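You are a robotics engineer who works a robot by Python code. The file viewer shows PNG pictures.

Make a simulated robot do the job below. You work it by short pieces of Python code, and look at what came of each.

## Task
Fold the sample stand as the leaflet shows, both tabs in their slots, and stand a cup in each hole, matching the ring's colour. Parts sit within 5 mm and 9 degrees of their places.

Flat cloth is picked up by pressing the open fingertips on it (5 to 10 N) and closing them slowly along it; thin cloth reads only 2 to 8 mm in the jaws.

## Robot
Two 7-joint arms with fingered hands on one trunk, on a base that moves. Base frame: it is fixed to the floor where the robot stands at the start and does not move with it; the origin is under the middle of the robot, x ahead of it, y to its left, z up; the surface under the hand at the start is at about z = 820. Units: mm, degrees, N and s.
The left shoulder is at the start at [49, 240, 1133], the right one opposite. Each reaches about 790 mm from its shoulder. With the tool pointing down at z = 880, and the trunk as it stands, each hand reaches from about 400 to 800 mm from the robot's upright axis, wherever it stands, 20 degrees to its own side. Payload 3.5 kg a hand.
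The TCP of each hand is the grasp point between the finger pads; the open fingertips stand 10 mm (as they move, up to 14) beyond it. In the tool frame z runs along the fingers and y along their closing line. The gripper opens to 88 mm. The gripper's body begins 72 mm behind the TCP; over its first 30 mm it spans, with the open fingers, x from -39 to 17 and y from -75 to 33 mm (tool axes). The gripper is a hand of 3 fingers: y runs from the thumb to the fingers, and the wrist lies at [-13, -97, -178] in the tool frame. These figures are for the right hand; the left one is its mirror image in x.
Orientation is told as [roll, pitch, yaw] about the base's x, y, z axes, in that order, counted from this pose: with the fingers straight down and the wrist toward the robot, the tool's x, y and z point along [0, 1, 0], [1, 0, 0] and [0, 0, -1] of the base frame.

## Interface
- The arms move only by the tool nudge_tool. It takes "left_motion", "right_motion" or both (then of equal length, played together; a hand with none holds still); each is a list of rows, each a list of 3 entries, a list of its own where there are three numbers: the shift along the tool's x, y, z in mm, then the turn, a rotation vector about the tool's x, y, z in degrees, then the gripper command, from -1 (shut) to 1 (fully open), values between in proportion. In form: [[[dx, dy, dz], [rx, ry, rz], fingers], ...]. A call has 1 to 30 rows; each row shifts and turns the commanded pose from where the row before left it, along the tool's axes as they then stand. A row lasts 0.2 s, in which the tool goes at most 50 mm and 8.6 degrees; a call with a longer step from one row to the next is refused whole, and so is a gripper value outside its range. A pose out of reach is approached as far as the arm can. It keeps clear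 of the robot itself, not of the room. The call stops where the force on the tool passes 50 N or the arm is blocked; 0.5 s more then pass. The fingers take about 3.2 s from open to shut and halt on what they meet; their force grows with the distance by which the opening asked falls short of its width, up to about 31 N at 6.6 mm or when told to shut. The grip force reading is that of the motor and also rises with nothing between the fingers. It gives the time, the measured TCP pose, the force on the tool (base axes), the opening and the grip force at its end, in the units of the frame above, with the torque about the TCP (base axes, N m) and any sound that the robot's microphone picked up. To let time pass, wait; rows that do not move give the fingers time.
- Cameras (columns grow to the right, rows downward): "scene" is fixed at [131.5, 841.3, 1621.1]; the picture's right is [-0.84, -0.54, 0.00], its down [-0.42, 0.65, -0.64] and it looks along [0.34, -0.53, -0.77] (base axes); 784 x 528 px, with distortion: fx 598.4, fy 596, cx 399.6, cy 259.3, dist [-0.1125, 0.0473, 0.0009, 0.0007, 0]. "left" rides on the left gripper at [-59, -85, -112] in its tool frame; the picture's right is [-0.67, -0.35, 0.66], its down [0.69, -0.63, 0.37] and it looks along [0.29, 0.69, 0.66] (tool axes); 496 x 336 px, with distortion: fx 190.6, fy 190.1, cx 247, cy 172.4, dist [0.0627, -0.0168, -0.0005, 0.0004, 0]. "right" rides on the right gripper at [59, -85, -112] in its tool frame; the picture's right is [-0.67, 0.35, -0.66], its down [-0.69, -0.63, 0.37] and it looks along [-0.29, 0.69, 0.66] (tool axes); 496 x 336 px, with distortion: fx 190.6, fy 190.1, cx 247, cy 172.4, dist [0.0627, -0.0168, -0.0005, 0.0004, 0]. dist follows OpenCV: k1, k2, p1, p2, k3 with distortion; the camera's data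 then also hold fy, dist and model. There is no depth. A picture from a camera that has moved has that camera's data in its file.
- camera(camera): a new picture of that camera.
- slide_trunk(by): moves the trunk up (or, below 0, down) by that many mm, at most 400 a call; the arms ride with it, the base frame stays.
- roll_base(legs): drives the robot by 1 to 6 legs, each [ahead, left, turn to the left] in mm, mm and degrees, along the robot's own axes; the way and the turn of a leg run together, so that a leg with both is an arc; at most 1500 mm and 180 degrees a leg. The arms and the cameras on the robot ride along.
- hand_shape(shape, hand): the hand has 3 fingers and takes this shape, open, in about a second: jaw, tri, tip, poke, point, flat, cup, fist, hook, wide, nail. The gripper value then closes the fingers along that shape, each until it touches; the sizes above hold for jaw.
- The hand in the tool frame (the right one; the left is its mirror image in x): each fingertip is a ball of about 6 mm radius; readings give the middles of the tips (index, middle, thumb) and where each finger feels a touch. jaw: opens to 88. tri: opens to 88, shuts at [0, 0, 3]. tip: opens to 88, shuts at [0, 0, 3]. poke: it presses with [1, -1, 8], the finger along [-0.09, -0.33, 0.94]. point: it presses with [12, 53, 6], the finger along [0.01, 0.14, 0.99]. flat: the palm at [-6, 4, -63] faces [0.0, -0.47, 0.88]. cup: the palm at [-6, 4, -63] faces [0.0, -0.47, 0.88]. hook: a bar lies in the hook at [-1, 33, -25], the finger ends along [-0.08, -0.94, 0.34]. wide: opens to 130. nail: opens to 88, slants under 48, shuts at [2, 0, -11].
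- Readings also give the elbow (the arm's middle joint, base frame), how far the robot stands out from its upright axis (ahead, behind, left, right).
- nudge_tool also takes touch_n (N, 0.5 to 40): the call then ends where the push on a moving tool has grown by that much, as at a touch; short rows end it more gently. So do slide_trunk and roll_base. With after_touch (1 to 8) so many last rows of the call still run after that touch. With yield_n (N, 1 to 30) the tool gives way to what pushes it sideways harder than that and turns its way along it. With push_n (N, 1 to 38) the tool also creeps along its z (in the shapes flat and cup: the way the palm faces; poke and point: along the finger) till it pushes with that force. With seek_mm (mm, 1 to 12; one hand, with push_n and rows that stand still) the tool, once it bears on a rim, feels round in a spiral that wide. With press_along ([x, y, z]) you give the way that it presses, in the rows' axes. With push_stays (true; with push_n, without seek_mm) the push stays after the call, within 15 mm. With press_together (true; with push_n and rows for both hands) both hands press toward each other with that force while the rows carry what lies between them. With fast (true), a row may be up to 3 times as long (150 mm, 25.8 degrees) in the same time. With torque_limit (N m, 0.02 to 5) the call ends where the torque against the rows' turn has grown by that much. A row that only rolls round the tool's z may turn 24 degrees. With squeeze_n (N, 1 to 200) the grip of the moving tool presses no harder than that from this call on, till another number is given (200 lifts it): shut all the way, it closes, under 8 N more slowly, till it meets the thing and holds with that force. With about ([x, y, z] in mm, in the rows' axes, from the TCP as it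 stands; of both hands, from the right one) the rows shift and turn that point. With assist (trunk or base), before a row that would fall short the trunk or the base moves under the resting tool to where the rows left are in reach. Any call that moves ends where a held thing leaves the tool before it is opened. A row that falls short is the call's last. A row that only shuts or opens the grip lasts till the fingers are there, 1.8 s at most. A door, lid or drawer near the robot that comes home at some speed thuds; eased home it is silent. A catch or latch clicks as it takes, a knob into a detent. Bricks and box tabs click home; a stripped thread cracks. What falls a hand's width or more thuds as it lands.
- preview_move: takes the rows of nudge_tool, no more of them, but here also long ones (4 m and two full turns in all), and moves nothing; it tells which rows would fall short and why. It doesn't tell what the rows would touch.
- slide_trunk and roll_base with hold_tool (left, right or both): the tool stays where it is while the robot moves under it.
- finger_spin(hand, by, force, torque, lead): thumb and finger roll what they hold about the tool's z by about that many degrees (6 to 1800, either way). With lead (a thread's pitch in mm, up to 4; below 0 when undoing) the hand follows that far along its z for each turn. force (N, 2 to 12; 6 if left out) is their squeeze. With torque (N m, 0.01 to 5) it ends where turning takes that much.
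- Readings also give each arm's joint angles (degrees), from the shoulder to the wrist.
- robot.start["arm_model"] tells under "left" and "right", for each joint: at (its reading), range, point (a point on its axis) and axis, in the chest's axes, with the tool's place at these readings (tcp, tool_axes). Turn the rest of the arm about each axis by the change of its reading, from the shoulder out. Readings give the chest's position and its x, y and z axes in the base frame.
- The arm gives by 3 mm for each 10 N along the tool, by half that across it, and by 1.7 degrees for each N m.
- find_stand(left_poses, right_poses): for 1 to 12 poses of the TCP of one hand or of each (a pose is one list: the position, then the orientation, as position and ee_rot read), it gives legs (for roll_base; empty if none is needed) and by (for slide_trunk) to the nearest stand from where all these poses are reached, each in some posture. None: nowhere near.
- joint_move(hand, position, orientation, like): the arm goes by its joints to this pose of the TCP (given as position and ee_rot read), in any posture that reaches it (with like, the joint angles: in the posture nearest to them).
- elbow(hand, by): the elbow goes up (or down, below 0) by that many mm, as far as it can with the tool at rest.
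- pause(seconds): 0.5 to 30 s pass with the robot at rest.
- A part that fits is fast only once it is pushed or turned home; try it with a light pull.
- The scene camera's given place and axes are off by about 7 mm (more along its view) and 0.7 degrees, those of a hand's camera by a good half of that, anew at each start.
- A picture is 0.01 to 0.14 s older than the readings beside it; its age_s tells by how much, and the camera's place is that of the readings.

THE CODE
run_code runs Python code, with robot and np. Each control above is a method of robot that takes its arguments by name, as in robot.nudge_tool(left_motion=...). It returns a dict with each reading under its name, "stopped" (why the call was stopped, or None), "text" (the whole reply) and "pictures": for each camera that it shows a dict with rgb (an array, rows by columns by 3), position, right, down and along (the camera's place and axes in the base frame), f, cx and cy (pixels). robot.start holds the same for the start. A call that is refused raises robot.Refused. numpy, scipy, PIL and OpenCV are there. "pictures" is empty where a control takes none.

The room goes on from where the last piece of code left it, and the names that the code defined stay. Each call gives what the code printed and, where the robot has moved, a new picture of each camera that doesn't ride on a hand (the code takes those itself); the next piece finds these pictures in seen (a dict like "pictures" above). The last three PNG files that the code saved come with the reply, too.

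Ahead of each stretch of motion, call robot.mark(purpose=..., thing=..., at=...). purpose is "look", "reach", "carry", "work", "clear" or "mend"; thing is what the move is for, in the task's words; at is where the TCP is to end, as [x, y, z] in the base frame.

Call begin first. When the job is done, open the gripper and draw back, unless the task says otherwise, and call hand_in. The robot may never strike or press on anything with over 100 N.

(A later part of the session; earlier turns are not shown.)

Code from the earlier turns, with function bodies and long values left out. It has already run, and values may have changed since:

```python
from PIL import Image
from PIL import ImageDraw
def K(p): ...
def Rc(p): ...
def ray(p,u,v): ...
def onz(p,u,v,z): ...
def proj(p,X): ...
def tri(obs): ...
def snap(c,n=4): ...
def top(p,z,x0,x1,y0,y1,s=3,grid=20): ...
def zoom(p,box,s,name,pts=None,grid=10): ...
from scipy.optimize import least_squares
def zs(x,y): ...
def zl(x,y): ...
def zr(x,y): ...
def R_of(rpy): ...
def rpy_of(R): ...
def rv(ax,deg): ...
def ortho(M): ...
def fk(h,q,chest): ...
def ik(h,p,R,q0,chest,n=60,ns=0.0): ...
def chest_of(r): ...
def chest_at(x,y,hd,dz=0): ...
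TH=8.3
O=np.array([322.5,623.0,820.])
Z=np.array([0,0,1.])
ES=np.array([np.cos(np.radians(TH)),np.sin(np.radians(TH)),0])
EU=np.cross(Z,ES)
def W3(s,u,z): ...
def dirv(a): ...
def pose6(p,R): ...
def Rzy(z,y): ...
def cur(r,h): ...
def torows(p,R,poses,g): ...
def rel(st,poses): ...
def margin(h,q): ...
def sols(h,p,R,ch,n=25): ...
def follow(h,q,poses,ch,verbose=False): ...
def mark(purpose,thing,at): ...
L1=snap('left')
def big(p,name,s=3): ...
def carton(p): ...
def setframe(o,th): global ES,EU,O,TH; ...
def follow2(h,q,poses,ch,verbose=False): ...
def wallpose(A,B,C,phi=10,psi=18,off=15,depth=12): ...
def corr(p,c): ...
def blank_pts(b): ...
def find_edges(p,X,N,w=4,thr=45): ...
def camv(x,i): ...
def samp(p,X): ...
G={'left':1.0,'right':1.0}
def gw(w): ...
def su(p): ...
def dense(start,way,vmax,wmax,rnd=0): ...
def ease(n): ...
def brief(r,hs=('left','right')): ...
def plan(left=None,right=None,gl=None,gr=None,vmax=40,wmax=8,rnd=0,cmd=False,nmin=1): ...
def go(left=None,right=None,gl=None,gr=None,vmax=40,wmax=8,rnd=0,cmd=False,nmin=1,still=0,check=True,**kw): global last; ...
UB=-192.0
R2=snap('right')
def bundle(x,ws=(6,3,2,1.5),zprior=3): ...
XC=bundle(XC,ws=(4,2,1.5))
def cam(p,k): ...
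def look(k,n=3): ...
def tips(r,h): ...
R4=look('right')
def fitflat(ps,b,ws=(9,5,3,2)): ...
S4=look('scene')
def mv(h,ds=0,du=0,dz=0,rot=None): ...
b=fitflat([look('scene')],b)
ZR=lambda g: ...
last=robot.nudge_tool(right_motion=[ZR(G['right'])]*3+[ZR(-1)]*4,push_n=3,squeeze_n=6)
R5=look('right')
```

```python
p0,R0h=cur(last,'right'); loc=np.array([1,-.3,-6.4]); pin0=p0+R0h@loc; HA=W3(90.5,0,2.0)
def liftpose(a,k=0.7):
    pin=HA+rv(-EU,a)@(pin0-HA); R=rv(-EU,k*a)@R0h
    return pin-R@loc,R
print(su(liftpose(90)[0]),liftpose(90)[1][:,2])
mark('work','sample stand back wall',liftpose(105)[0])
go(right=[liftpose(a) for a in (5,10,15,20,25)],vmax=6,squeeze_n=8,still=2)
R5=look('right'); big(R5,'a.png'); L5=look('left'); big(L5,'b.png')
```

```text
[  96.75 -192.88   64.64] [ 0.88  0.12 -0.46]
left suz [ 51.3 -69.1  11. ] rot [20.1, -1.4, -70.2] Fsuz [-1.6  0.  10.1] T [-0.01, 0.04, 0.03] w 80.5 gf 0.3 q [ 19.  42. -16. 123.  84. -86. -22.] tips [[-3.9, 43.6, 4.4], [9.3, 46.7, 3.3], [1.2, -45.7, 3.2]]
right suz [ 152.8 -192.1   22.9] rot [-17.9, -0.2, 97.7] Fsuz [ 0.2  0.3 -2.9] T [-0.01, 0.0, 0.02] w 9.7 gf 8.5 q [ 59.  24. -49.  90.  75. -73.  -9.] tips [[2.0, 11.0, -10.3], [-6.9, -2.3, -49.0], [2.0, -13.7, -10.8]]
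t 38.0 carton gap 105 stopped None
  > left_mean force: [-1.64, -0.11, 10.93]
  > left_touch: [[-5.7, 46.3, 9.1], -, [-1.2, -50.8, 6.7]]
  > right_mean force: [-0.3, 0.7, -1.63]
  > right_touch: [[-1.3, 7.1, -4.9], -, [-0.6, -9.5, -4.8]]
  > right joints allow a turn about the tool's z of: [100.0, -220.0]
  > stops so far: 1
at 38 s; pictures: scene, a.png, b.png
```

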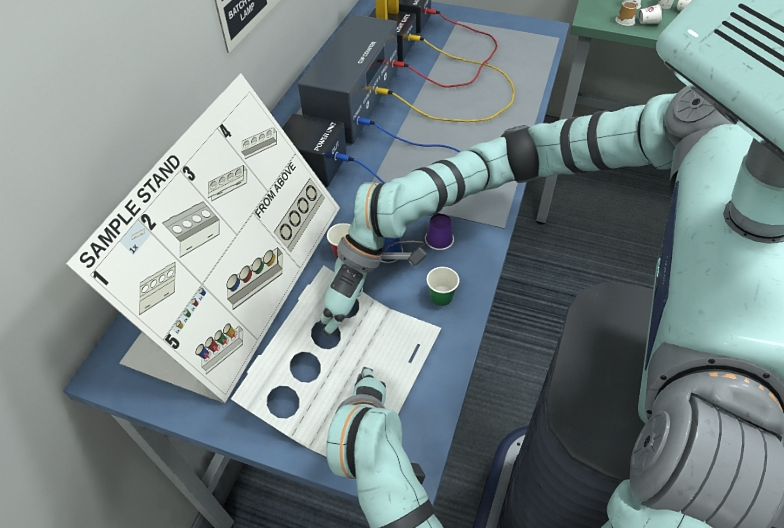

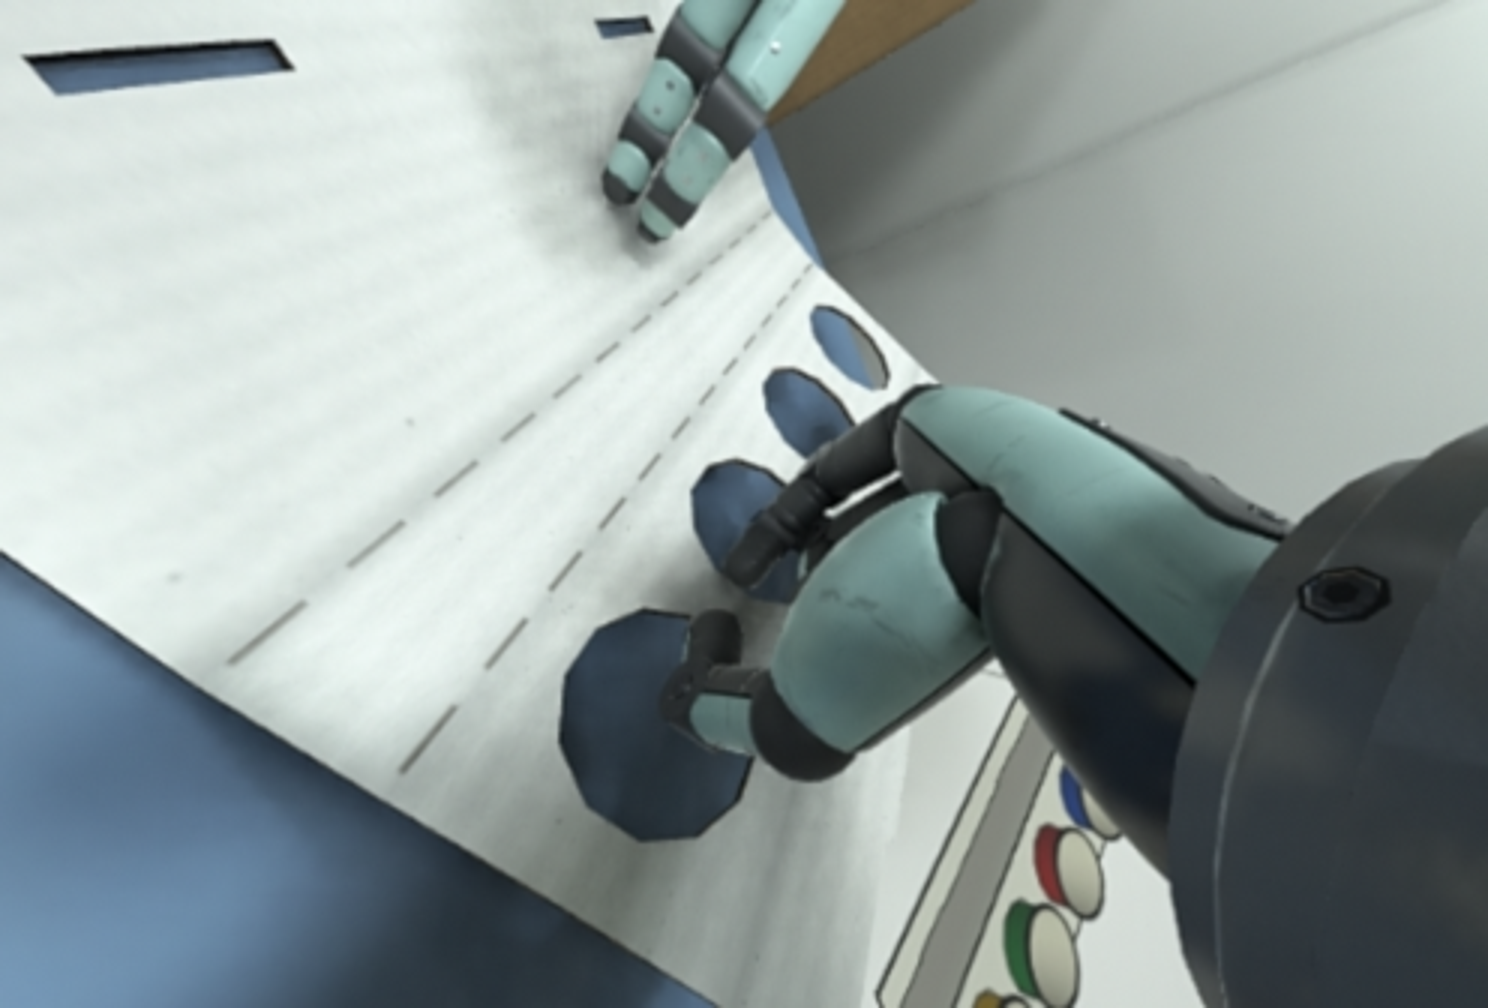

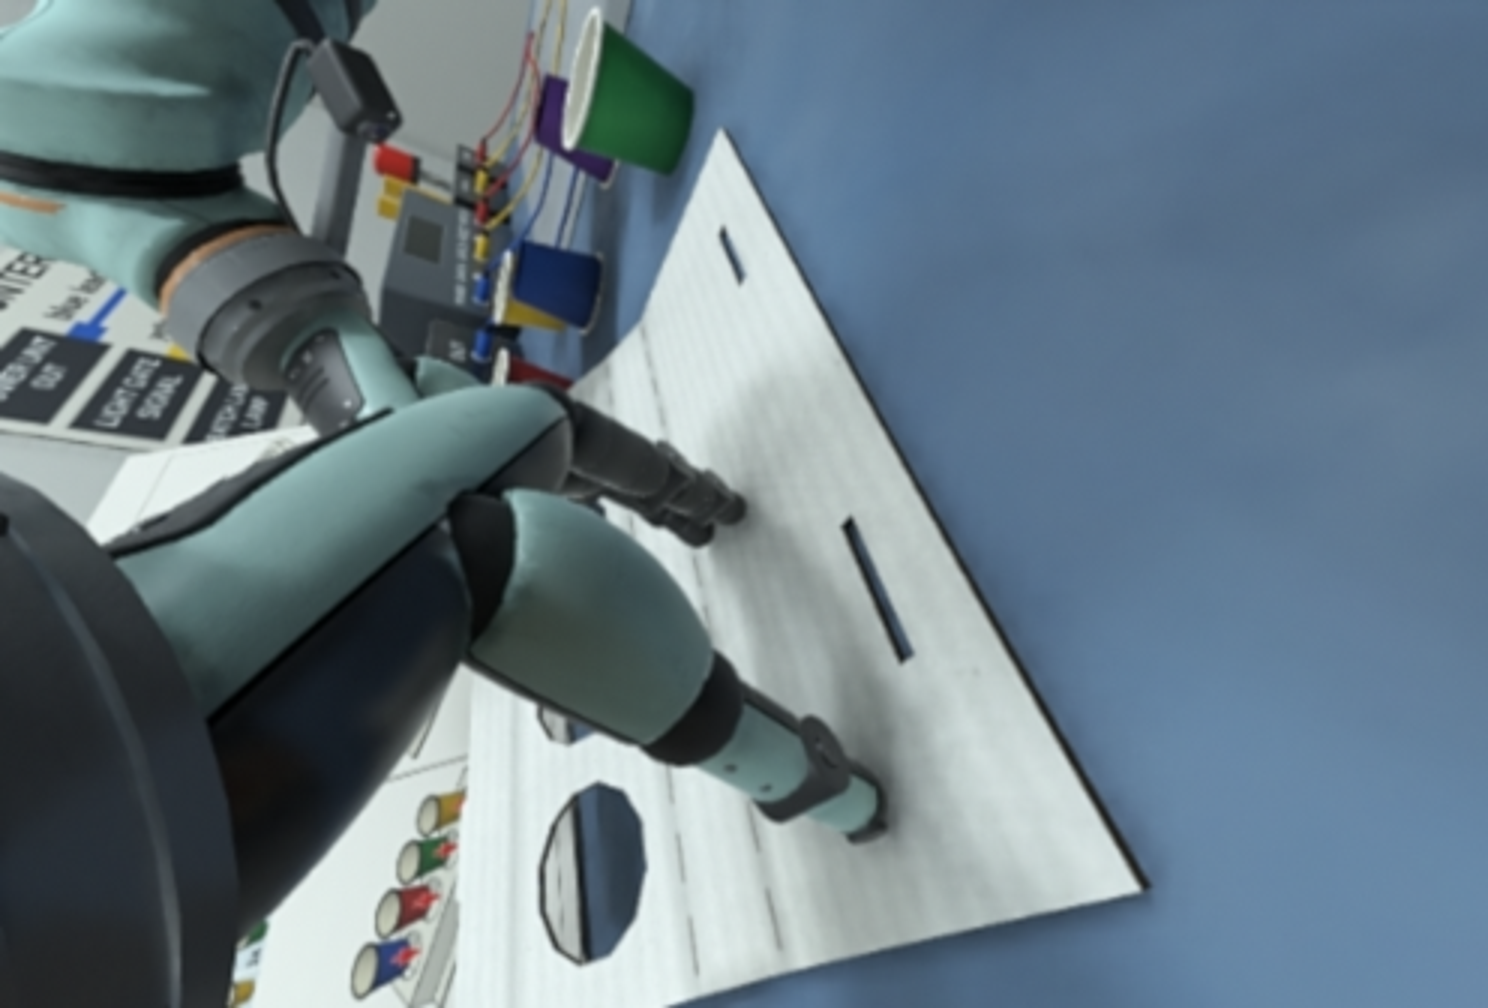

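```python
go(right=[liftpose(a) for a in range(30,71,5)],vmax=8,cmd=True)
if not last['stopped'] and last['right_width']>6:
    go(right=[liftpose(a) for a in range(75,106,5)],vmax=8,cmd=True,still=3)
print(last['right_elbow'])
R6=look('right'); big(R6,'a.png'); L6=look('left'); big(L6,'b.png'); S6=look('scene'); zoom(S6,(225,230,475,480),5,'c.png')
```

```text
left suz [ 51.1 -69.1  10.9] rot [19.8, -1.5, -70.3] Fsuz [-1.2  0.3 10.6] T [-0.09, 0.03, -0.07] w 80.4 gf 0.2 q [ 19.  42. -16. 123.  84. -85. -23.] tips [[-3.9, 43.6, 4.4], [9.3, 46.7, 3.3], [1.2, -45.7, 3.2]]
right suz [ 117.7 -192.9   57.4] rot [-49.3, -0.2, 97.7] Fsuz [ 1.4 -0.5  2.4] T [0.02, 0.02, 0.0] w 9.6 gf 7.8 q [ 49.  25. -54. 114.  34. -73.  -1.] tips [[2.3, 10.5, -10.4], [-6.9, -2.3, -49.0], [1.4, -12.1, -11.3]]
t 39.9 carton gap 105 stopped None
  > left_touch: [[-6.9, 46.9, 8.0], -, [-1.2, -49.5, 6.8]]
  > right_touch: [[-1.8, 5.9, -5.6], -, [-2.1, -8.9, -5.0]]
  > right joints allow a turn about the tool's z of: [70.0, -280.0]
  > stops so far: 1
left suz [ 50.1 -67.7  12. ] rot [19.9, -1.4, -70.4] Fsuz [-0.4  0.5  3.1] T [-0.04, -0.05, -0.06] w 80.4 gf 0.6 q [ 20.  42. -16. 123.  85. -86. -22.] tips [[-4.9, 44.2, 4.0], [9.3, 46.7, 3.3], [0.9, -44.3, 2.8]]
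right suz [  80.7 -191.9   62.4] rot [-73.5, 0.0, 97.6] Fsuz [ 0.5 -0.1 -0.5] T [-0.02, -0.02, 0.01] w 0.1 gf 8.0 q [ 38.  24. -64. 120.  -7. -68.  -0.] tips [[3.3, 3.2, -9.9], [-7.6, -3.9, -40.9], [2.2, -5.0, -12.0]]
t 42.1 carton gap 103 stopped stopped in row 8 (right hand): the held thing left the tool; the commanded pose is now the measured one
  > left_touch: [[-6.2, 43.7, 7.3], -, [-0.7, -46.8, 8.0]]
  > right joints allow a turn about the tool's z of: [90.0, -160.0]
  > stops so far: 1
  > stopped in row 8 (right hand): the held thing left the tool; the commanded pose is now the measured one
[290.2, 50.9, 890.2]
at 42 s; pictures: scene, a.png, b.png, c.png
```

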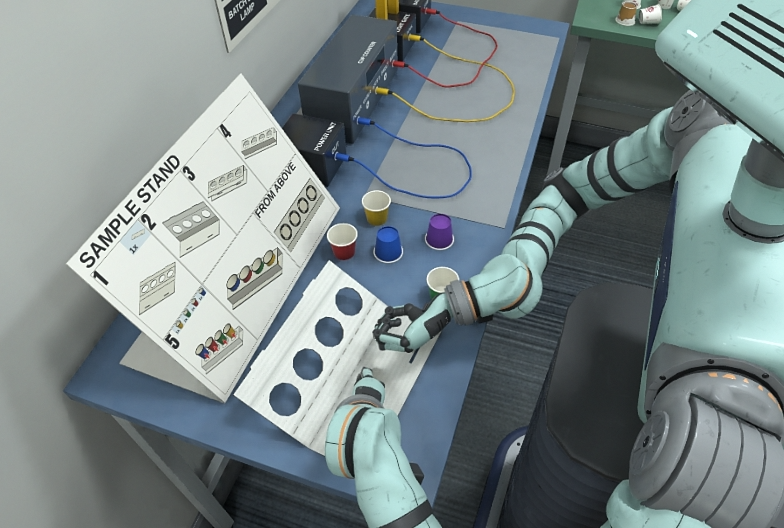

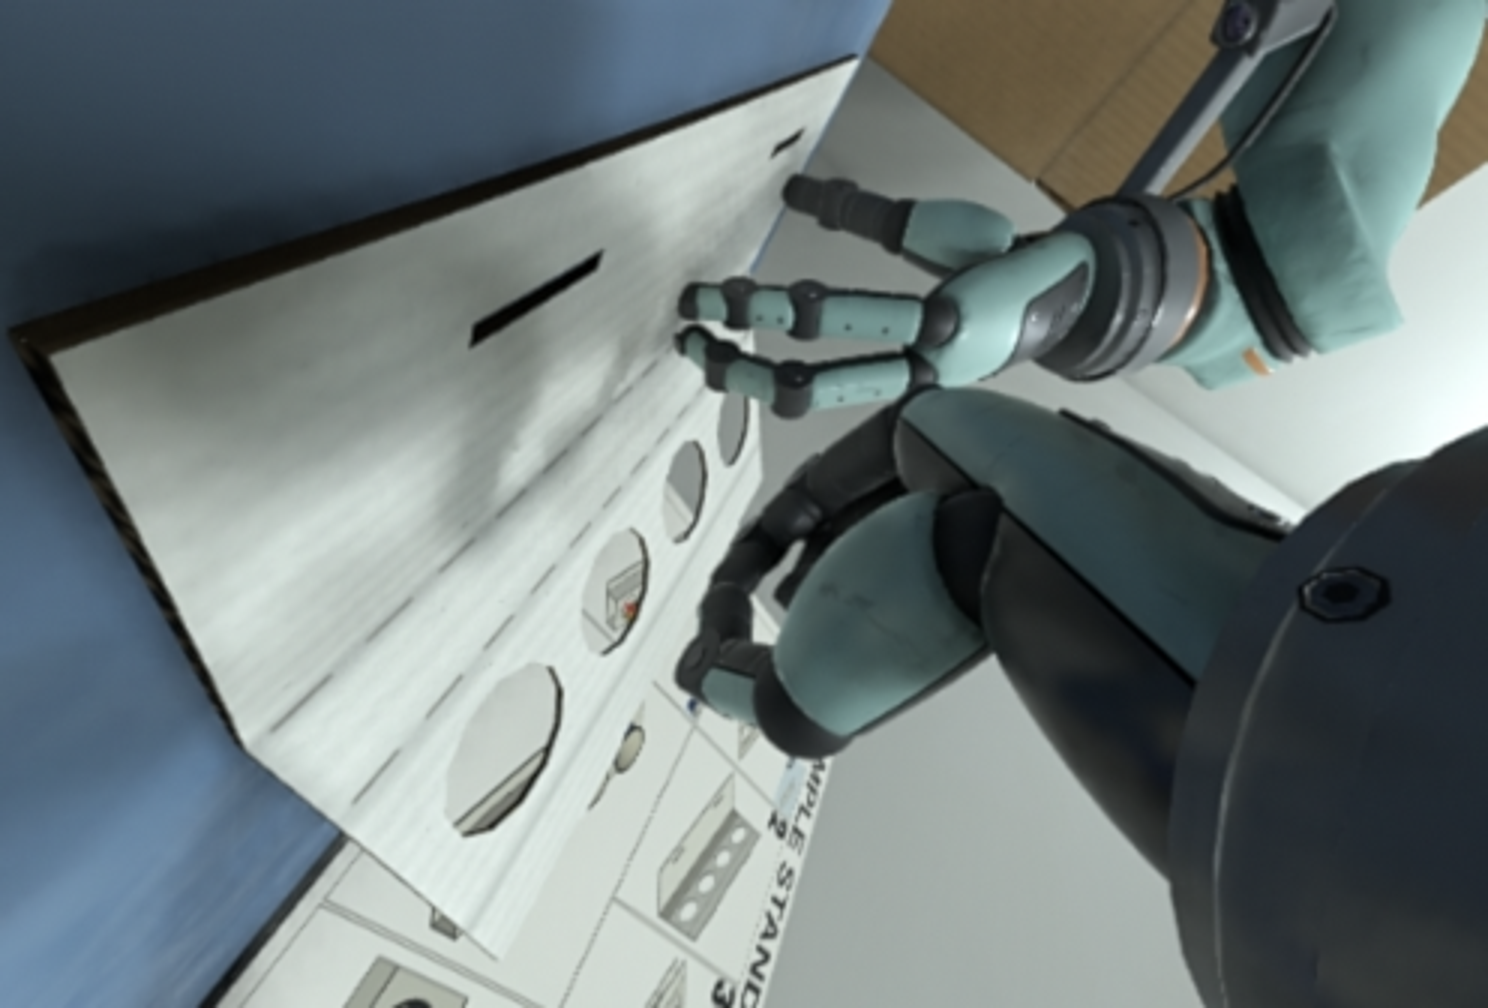

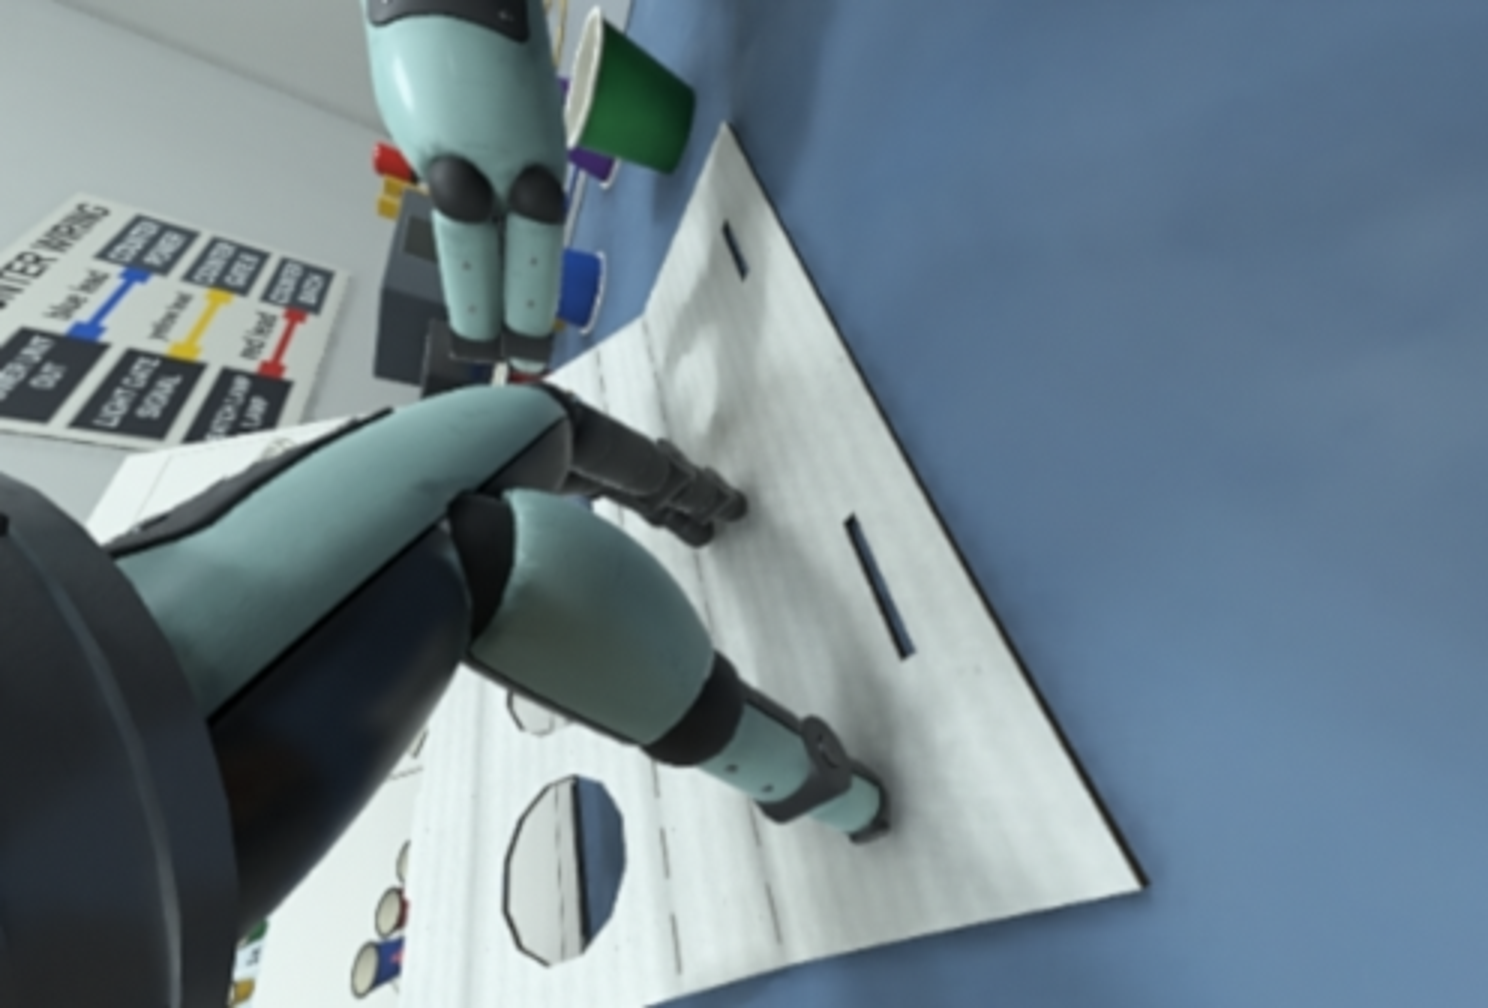

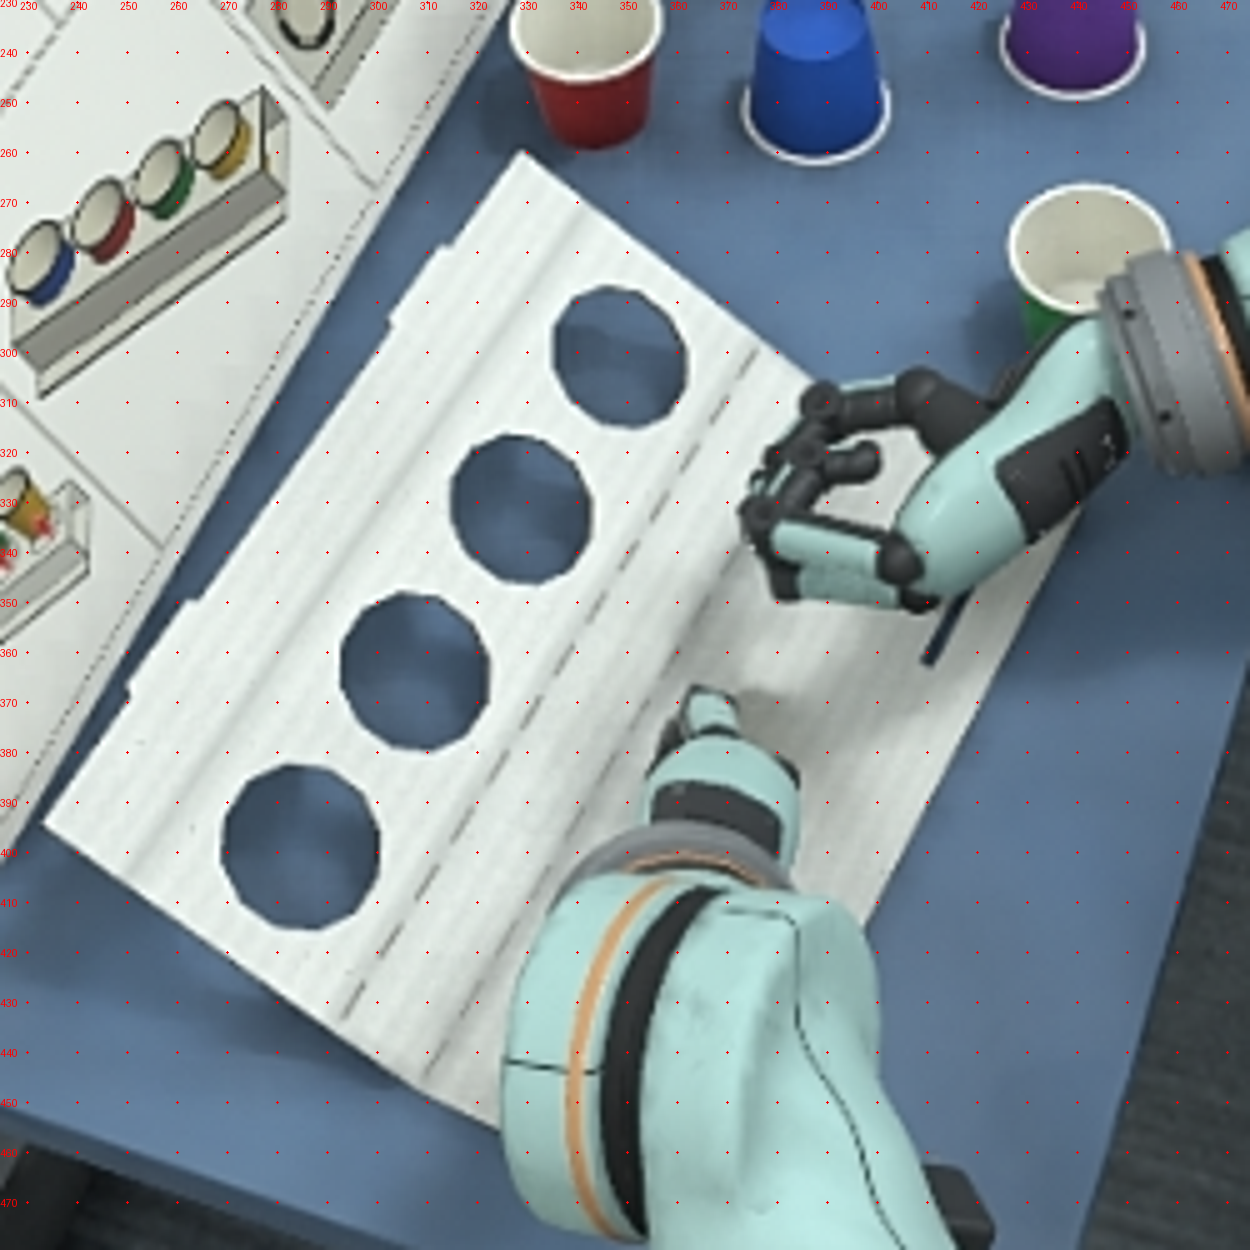

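```python
SA,SB,SC,SE,ST=90.5,119.4,190.3,218.3,221.4; TK=3.0; ZT=3.5
def sheet(m,pts,hd=1.5):
    # m: ds,du,dth,A,B,C ; pts: (s,u,n) flat coords, n=0 inner face, -TK outer
    ds,du,dth,A,B,C=m[:6]; out=[]
    for q in np.atleast_2d(np.array(pts,float)):
        s,u,n=q[:3]; a=0; c=np.array([0,ZT-hd]); s0=0
        for sh,ang in ((SA,A),(SB,B),(SC,C)):
            if s>sh:
                c=c+(sh-s0)*np.array([np.cos(a),np.sin(a)]); s0=sh; a+=np.radians(ang)
        c=c+(s-s0)*np.array([np.cos(a),np.sin(a)])+(n+hd)*np.array([-np.sin(a),np.cos(a)])
        t=np.radians(dth); out.append(W3(ds+c[0]*np.cos(t)-u*np.sin(t),du+c[0]*np.sin(t)+u*np.cos(t),c[1]))
    return np.array(out)
def outlines(n=0):
    e=1e-3; L=[]
    side=[0,SA,SA+e,SB,SB+e,SC,SC+e,SE]
    far=[(SE,-44),(ST,-44),(ST,-76),(SE,-76),(SE,-184),(ST,-184),(ST,-216),(SE,-216)]
    L.append([(s,0,n) for s in side]+[(s,u,n) for s,u in far]+[(s,-260,n) for s in side[::-1]]+[(0,0,n)])
    for s in (SA,SB,SC): L.append([(s,0,n),(s,-260,n)])
    for u0,u1 in ((-42.4,-77.8),(-182.3,-217.7)): L.append([(18,u0,0),(22.3,u0,0),(22.3,u1,0),(18,u1,0),(18,u0,0)])
    for k in range(4): L.append([(155+23.3*np.cos(a),-37-62*k+23.3*np.sin(a),n) for a in np.linspace(0,2*np.pi,25)])
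    return L
def overlay(p,m,box,s,name,n=0,hd=1.5,extra=None):
    zoom(p,box,s,name,pts=extra,grid=20); im=Image.open(name); d=ImageDraw.Draw(im)
    for l in outlines(n):
        X=sheet(m,l,hd); X=np.concatenate([np.linspace(a,b_,10) for a,b_ in zip(X,X[1:])]); uv=proj(p,X); ok=uv[:,0]>-5000
        xy=(uv-box[:2]+.5)*s
        for i in range(len(xy)-1):
            if ok[i] and ok[i+1]: d.line([tuple(xy[i]),tuple(xy[i+1])],fill=(255,0,255))
    im.save(name)
def fitpts(obs,m0,hd=1.5,sig=(5,5,2,90,90,90)):
    f=lambda m:np.concatenate([proj(p,sheet(m,[q],hd))[0]-uv for p,q,uv in obs]+[(m-np.array(m0))/np.array(sig)])
    s=least_squares(f,np.array(m0,float),loss='soft_l1'); print(s.x,'res',s.fun[:-6].round(1)); return s.x
z5=lambda x,y:(225+x/5-.5,230+y/5-.5); z3=lambda x,y:(x/3-.5,y/3-.5)
obs=[(S6,(SE,0,0),z5(41,822)),(S6,(SE,-260,0),z5(523,149)),(S6,(155,-37,0),z5(301,846)),(S6,(155,-99,0),z5(415,671)),(S6,(155,-161,0),z5(521,509)),(S6,(155,-223,0),z5(620,357)),
(R6,(SE,-260,0),z3(497,960)),(R6,(0,-260,0),z3(50,354)),(R6,(SA,-260,0),z3(247,748)),(L6,(0,0,0),z3(1141,884)),(L6,(0,-260,0),z3(725,122))]
M6=fitpts(obs,[0,0,0,35,0,0])
overlay(R6,M6,(0,0,496,336),3,'a.png'); overlay(L6,M6,(0,0,496,336),3,'b.png')
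```

```text
[ 2.32  0.27 -0.92 37.2  -7.75  7.44] res [ 0.2  0.1 -0.5  0.2  0.  -0.1 -0.  -0.1 -0.  -0.2 -0.1 -0.   0.6 -1.2 -1.   0.   0.3 -0.3 -0.4  4.3 -1.  -0.5]
at 42 s; pictures: a.png, b.png
```

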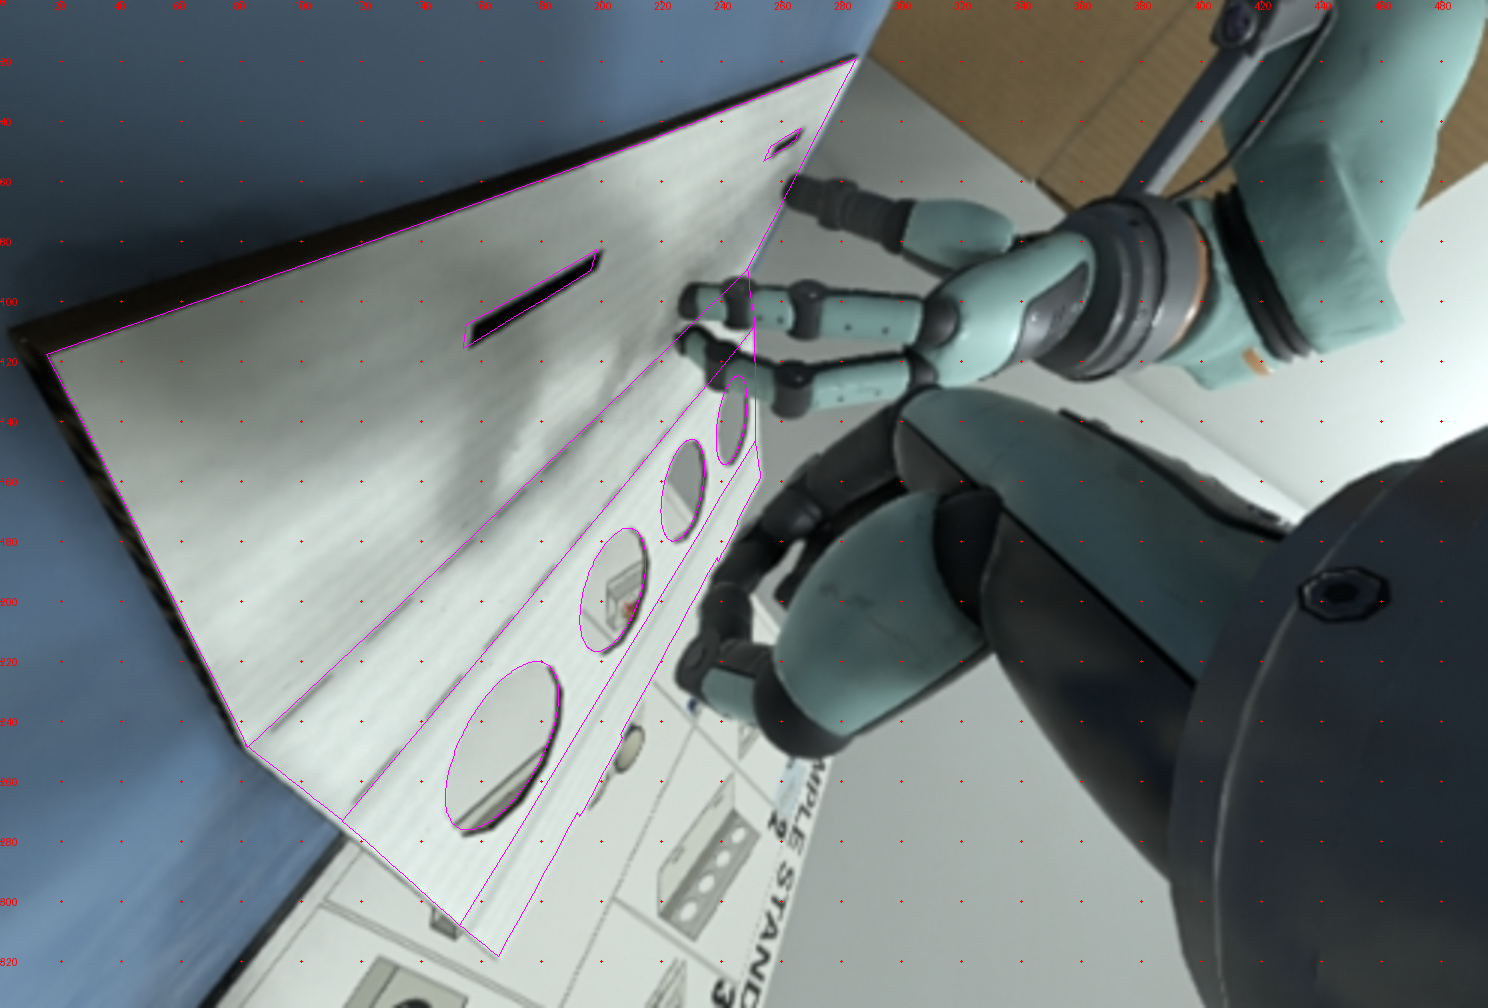

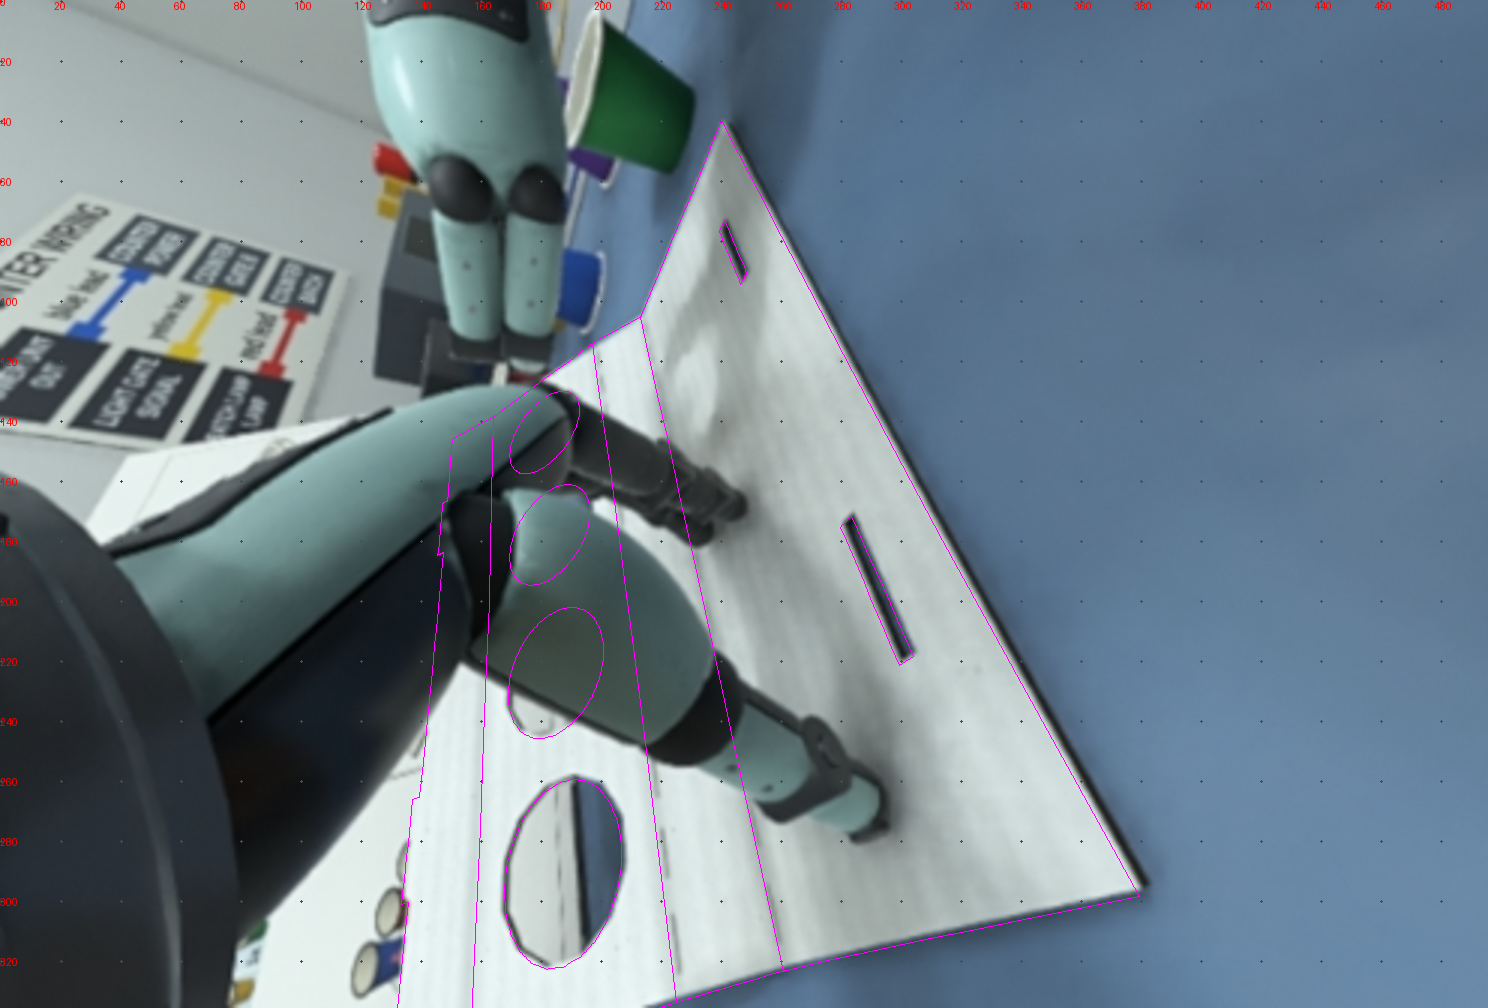

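```python
OLD=(O.copy(),TH)
print('table edge',su([222,629.5,820]),su([791,767.6,820]),su(onz(S6,428,520,820)),su(onz(S6,225,450.5,820)))
ch=chest_of(last); print(ch[0])
setframe(O+26*EU,TH)
pth=[(35,0,0),(60,10,5),(90,20,10),(75,55,25),(62,85,50),(62,90,90),(90,90,90),(90,90,110)]
for phi,psi in ((15,15),(15,8)):
    PP=[wallpose(*a,phi=phi,psi=psi,off=10,depth=10) for a in pth]
    for q0 in ([60,70,-85,80,25,60,150],):
        q,e1,e2,_=ik('left',*PP[0],q0,ch); print(phi,psi,follow2('left',q,PP,ch,True))
    print('now',follow2('left',np.array(last['left_joint angles']),PP,ch,True))
    print(robot.preview_move(left_motion=torows(*cur(last,'left'),PP,1))['text'])
setframe(*OLD)
```

```text
table edge [-100.63   14.03    0.  ] [481.82  73.94   0.  ] [-97.41  19.29   0.  ] [195.68  51.78   0.  ]
[  15.3  313.8 1135.9]
    [  70.   61. -105.   61.   13.   74.  170.] 0 0 [ 189.  801. 1081.] 98
    [ 59.  66. -88.  69.  11.  83. 127.] 0 0 [ 148.  820. 1062.] 69
    [ 46.  63. -70.  68.  -8. 106.  80.] 0 0 [ 120.  818. 1024.] 64
    [ 43.  55. -58.  56. -37. 130.  42.] 0 0 [135. 795. 990.] 90
    [ 47.  51. -54.  50. -74. 156. -16.] 0 0 [157. 783. 991.] 107
    [ 47.  59. -54.  62. -76. 139. -46.] 0 0 [ 141.  807. 1019.] 80
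    [ 39.  65. -49.  74. -73. 117. -59.] 0 0 [ 100.  824. 1021.] 53
    [ 35.  68. -45.  82. -70. 104. -68.] 0 0 [  76.  834. 1029.] 37
15 15 (2, 37, 156)
    [ 34.  39.  -9.  60. 147. -85.  79.] 0 0 [128. 753. 934.] 129
    [ 28.  27.  13.  67. 149. -98.  51.] 0 0 [109. 710. 890.] 165
    [  29.   15.   32.   67.  162. -134.   34.] 16 5 [122. 659. 870.] 218
    [  32.   48.  -10.   51.  162. -151.   -2.] 196 65 [104. 784. 955.] 93
    [  94.   46. -145.   16.  162. -162.  -82.] 420 146 [ 268.  735. 1141.] 183
    [ 138.   54. -145.   58.  162. -149. -108.] 429 127 [ 213.  700. 1342.] 202
    [  30.   54.  -23.   73.  162. -135. -138.] 69 20 [ 85. 802. 970.] 71
    [  22.   48.   -9.   81.  162. -131. -152.] 11 3 [ 59. 784. 938.] 81
now (-640, 32, 162)
left hand would fall short: row 3, 4, 5, 6, 7, 8 (row 3: joint 5 at its end (1 is at the shoulder); short by 4.0 mm and 2.0 degrees; another posture of the arm reaches the last pose; with assist the robot looks for a place from which the rows are in reach)
left fingertips at the last pose, as now bent (base frame): [[310.0, 629.0, 817.0], [304.0, 625.0, 829.0], [383.0, 661.0, 858.0]]
    [  77.   65. -113.   70.   21.   63.  170.] 0 0 [ 185.  809. 1112.] 89
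    [ 60.  71. -91.  77.  22.  73. 123.] 0 0 [ 135.  830. 1080.] 56
    [ 44.  65. -72.  73.   1. 101.  77.] 0 0 [ 109.  823. 1025.] 56
    [ 41.  53. -57.  56. -33. 130.  42.] 0 0 [130. 790. 979.] 94
    [  86.    5. -145.   11. -121.  162. -170.] 107 125 [ 309.  550. 1039.] 372
    [  91.   21. -145.   17. -119.  162. -170.] 91 92 [ 313.  624. 1082.] 301
    [  75.   65. -111.   69.  -44.  116.  -82.] 0 0 [ 185.  809. 1105.] 90
    [  70.   72. -100.   79.  -44.   98.  -84.] 0 0 [ 149.  829. 1114.] 61
15 8 (-230, 54, 162)
    [ 31.  43. -11.  69. 139. -75.  82.] 0 0 [109. 766. 937.] 111
    [ 23.  28.  12.  76. 143. -85.  49.] 0 0 [ 82. 711. 882.] 158
    [  24.   14.   29.   72.  162. -120.   25.] 3 1 [ 98. 654. 859.] 217
    [  28.   41.   -0.   51.  162. -151.    1.] 184 61 [ 96. 761. 925.] 113
    [ 127.  -21.  -33.    4.  162. -162. -121.] 535 123 [ 248.  356. 1223.] 543
    [  92.   28. -145.   31. -119.  162. -166.] 90 86 [ 307.  655. 1102.] 269
    [  79.   63. -119.   69.  -39.  116.  -86.] 0 0 [ 195.  803. 1114.] 98
    [  74.   72. -107.   79.  -40.   97.  -87.] 0 0 [ 157.  826. 1122.] 66
now (-1080, 66, 162)
left hand would fall short: row 4, 5, 6, 7, 8 (row 4: joint 5 at its end (1 is at the shoulder); short by 21.0 mm and 30.0 degrees; another posture of the arm reaches the last pose; with assist the robot looks for a place from which the rows are in reach)
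left fingertips at the last pose, as now bent (base frame): [[307.0, 633.0, 818.0], [301.0, 630.0, 830.0], [384.0, 656.0, 857.0]]
at 42 s; pictures: scene
```

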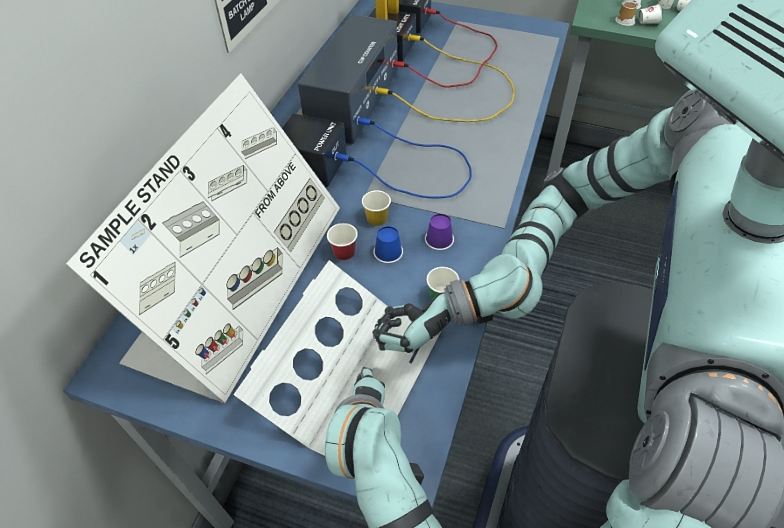

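```python
for o,th in (((288,650,820),22),((285,650,820),27)):
    setframe(o,th)
    for phi,psi in ((15,15),(18,10)):
        PP=[wallpose(*a,phi=phi,psi=psi,off=10,depth=10) for a in pth]
        q,e1,e2,_=ik('left',*PP[0],[45,70,-70,80,35,50,140],ch); print(th,phi,psi,follow2('left',q,PP,ch,True))
    print(follow('right',np.array(last['right_joint angles']),[(W3(10,-130,10),Rzy(dirv(-45),EU))],ch,True))
    print(follow2('left',np.array(last['left_joint angles']),[(W3(49,-69,11),rv(Z,th-OLD[1])@cur(last,'left')[1])],ch,True))
setframe(*OLD)
```

```text
[ 56.  75. -89.  80.  22.  56. 168.] 0 0 [ 110.  841. 1088.] 39
    [ 42.  77. -73.  86.  23.  68. 120.] 0 0 [  74.  846. 1068.] 25
    [ 30.  72. -59.  85.   4.  90.  75.] 0 0 [  49.  840. 1033.] 25
    [ 28.  65. -49.  76. -21. 107.  45.] 0 0 [  58.  824. 1000.] 42
    [ 29.  61. -42.  71. -48. 122.   7.] 0 0 [ 70. 817. 990.] 52
    [ 28.  67. -37.  80. -60. 113. -26.] 0 0 [  56.  831. 1013.] 35
    [ 19.  70. -33.  90. -62.  97. -44.] 0 0 [  20.  837. 1020.] 20
    [ 13.  73. -29.  97. -61.  84. -54.] 0 0 [  -1.  841. 1030.] 11
22 15 15 (4, 11, 122)
    [ 55.  78. -87.  87.  30.  46. 166.] 0 0 [  97.  846. 1096.] 31
    [ 38.  77. -70.  90.  31.  64. 116.] 0 0 [  61.  848. 1065.] 20
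    [ 27.  70. -56.  85.   6.  91.  74.] 0 0 [  43.  834. 1017.] 28
    [ 27.  60. -46.  72. -23. 113.  45.] 0 0 [ 61. 813. 979.] 54
    [ 31.  56. -40.  65. -57. 134.   2.] 0 0 [ 86. 803. 973.] 69
    [ 31.  64. -38.  76. -68. 123. -29.] 0 0 [  74.  824. 1007.] 46
    [ 23.  69. -34.  88. -69. 103. -43.] 0 0 [  35.  835. 1018.] 25
    [ 17.  73. -29.  97. -68.  88. -51.] 0 0 [  10.  842. 1032.] 13
22 18 10 (6, 13, 134)
    [ 47.  12. -65. 109.  30. -70.  -5.] 0 0 [305. 121. 900.]
(np.float64(25.25378520242904), np.float64(69.2849209104626), array([ 46.57,  12.21, -64.82, 109.25,  30.17, -70.28,  -4.54]))
    [ 11.  45. -11. 129.  76. -81. -12.] 0 0 [ 10. 768. 915.] 84
(15, 84, 83)
    [ 52.  78. -86.  84.  27.  52. 164.] 0 0 [  92.  846. 1090.] 29
    [ 38.  79. -70.  89.  29.  65. 116.] 0 0 [  57.  850. 1071.] 17
    [ 26.  74. -57.  88.   9.  87.  72.] 0 0 [  33.  842. 1036.] 18
    [ 24.  67. -47.  79. -15. 102.  44.] 0 0 [  41.  829. 1004.] 33
    [ 25.  63. -40.  75. -42. 114.   8.] 0 0 [ 51. 822. 994.] 42
    [ 23.  69. -34.  84. -55. 106. -23.] 0 0 [  36.  835. 1017.] 26
    [ 14.  71. -30.  94. -58.  90. -41.] 0 0 [   2.  838. 1023.] 14
    [  8.  74. -26. 100. -58.  78. -51.] 0 0 [ -18.  841. 1033.] 6
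27 15 15 (8, 6, 114)
    [ 50.  81. -83.  90.  36.  43. 162.] 0 0 [  79.  850. 1097.] 22
    [ 33.  79. -66.  94.  37.  61. 111.] 0 0 [  45.  850. 1067.] 14
    [ 22.  71. -53.  88.  11.  88.  70.] 0 0 [  27.  837. 1019.] 22
    [ 23.  62. -44.  76. -18. 108.  44.] 0 0 [ 43. 817. 982.] 45
    [ 27.  58. -37.  69. -50. 126.   5.] 0 0 [ 65. 809. 975.] 58
    [ 26.  65. -34.  80. -63. 116. -25.] 0 0 [  54.  829. 1007.] 37
    [ 17.  70. -30.  92. -65.  97. -39.] 0 0 [  16.  837. 1019.] 19
    [ 11.  73. -26. 100. -65.  82. -47.] 0 0 [  -7.  842. 1034.] 8
27 18 10 (10, 8, 126)
    [ 51.  15. -66. 107.  35. -63.  -8.] 0 0 [327. 118. 919.]
(np.float64(25.446817943603612), np.float64(63.47746999103503), array([ 51.34,  15.02, -66.42, 107.36,  34.85, -63.48,  -8.43]))
    [ 10.  44. -11. 129.  72. -82.  -7.] 0 0 [  6. 765. 912.] 86
(15, 86, 83)
at 42 s; pictures: none, as the robot has not moved
```

```python
print('carton near corner',onz(cam(R2,'right'),*z3(307,358),0),'far',onz(cam(L1,'left'),*z3(1015,884),0),onz(cam(L1,'left'),*z3(1135,1006),0))
pL,RL=cur(last,'left'); locL=su(pL)
ON,THN=np.array([288,650,820.]),22.0
def slid(t):
    th=OLD[1]+(THN-OLD[1])*t; Rz=rv(Z,th); o=OLD[0]+(ON-OLD[0])*t
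    return o+Rz@(locL-[0,0,2.5]),rv(Z,th-OLD[1])@RL
mark('work','sample stand',slid(1)[0])
go(left=[slid(0)],vmax=3)
setframe(ON,THN)
RH=Rzy(dirv(-47),EU)
go(left=[slid(t) for t in (.25,.5,.75,1)],right=[(W3(8,-138,35),RH)],gr=gw(70),vmax=10,cmd='left',nmin=10,squeeze_n=200)
R7=look('right'); big(R7,'a.png'); L7=look('left'); big(L7,'b.png'); S7=look('scene'); overlay(S7,[0,0,0,34,-2,2],(225,260,475,510),5,'c.png')
```

```text
carton near corner [-113.18  911.57    0.  ] far [ 327.27 1022.4     0.  ] [142.7  968.32   0.  ]
left suz [ 49.5 -68.1  11.6] rot [20.1, -1.4, -70.2] Fsuz [0.  1.8 7.2] T [-0.08, -0.04, -0.07] w 80.4 gf 0.0 q [ 19.  42. -16. 123.  84. -85. -22.] tips [[-4.2, 44.3, 4.2], [9.3, 46.7, 3.3], [1.0, -46.7, 3.3]]
right suz [  80.4 -192.    62.4] rot [-73.5, 0.0, 97.6] Fsuz [0.5 0.5 1. ] T [-0.02, 0.02, 0.03] w 0.1 gf 2.4 q [ 38.  24. -64. 120.  -7. -68.   0.] tips [[3.3, 3.2, -9.9], [-7.2, -3.2, -46.0], [2.2, -5.6, -12.5]]
t 42.8 carton gap 105 stopped None
  > left_touch: [[-7.2, 47.6, 8.4], -, [-1.2, -49.2, 6.9]]
  > left joints allow a turn about the tool's z of: [280.0, -90.0]
  > stops so far: 1
left suz [ 50.5 -69.4  11.4] rot [20.1, -1.7, -56.4] Fsuz [-0.3 -2.   6.6] T [0.06, 0.01, -0.08] w 80.5 gf 0.5 q [ 11.  43. -10. 129.  76. -83. -13.] tips [[-5.1, 46.4, 3.1], [9.3, 46.7, 3.3], [3.7, -46.2, 1.4]]
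right suz [   7.7 -138.6   33.9] rot [-43.3, -0.1, 112.1] Fsuz [-0.5 -0.1 -0.7] T [0.01, 0.0, 0.01] w 70.4 gf 0.0 q [ 47.  13. -61. 114.  37. -77.  -4.] tips [[-0.9, 40.8, 1.8], [-7.9, -2.7, -38.9], [0.1, -41.8, 1.7]]
t 45.9 carton gap 89 stopped None
  > left_touch: [[-6.5, 46.1, 7.3], -, [1.4, -48.8, 7.8]]
  > left joints allow a turn about the tool's z of: [170.0, -80.0]
  > right joints allow a turn about the tool's z of: [60.0, -130.0]
  > stops so far: 1
at 46 s; pictures: scene, a.png, b.png, c.png
```

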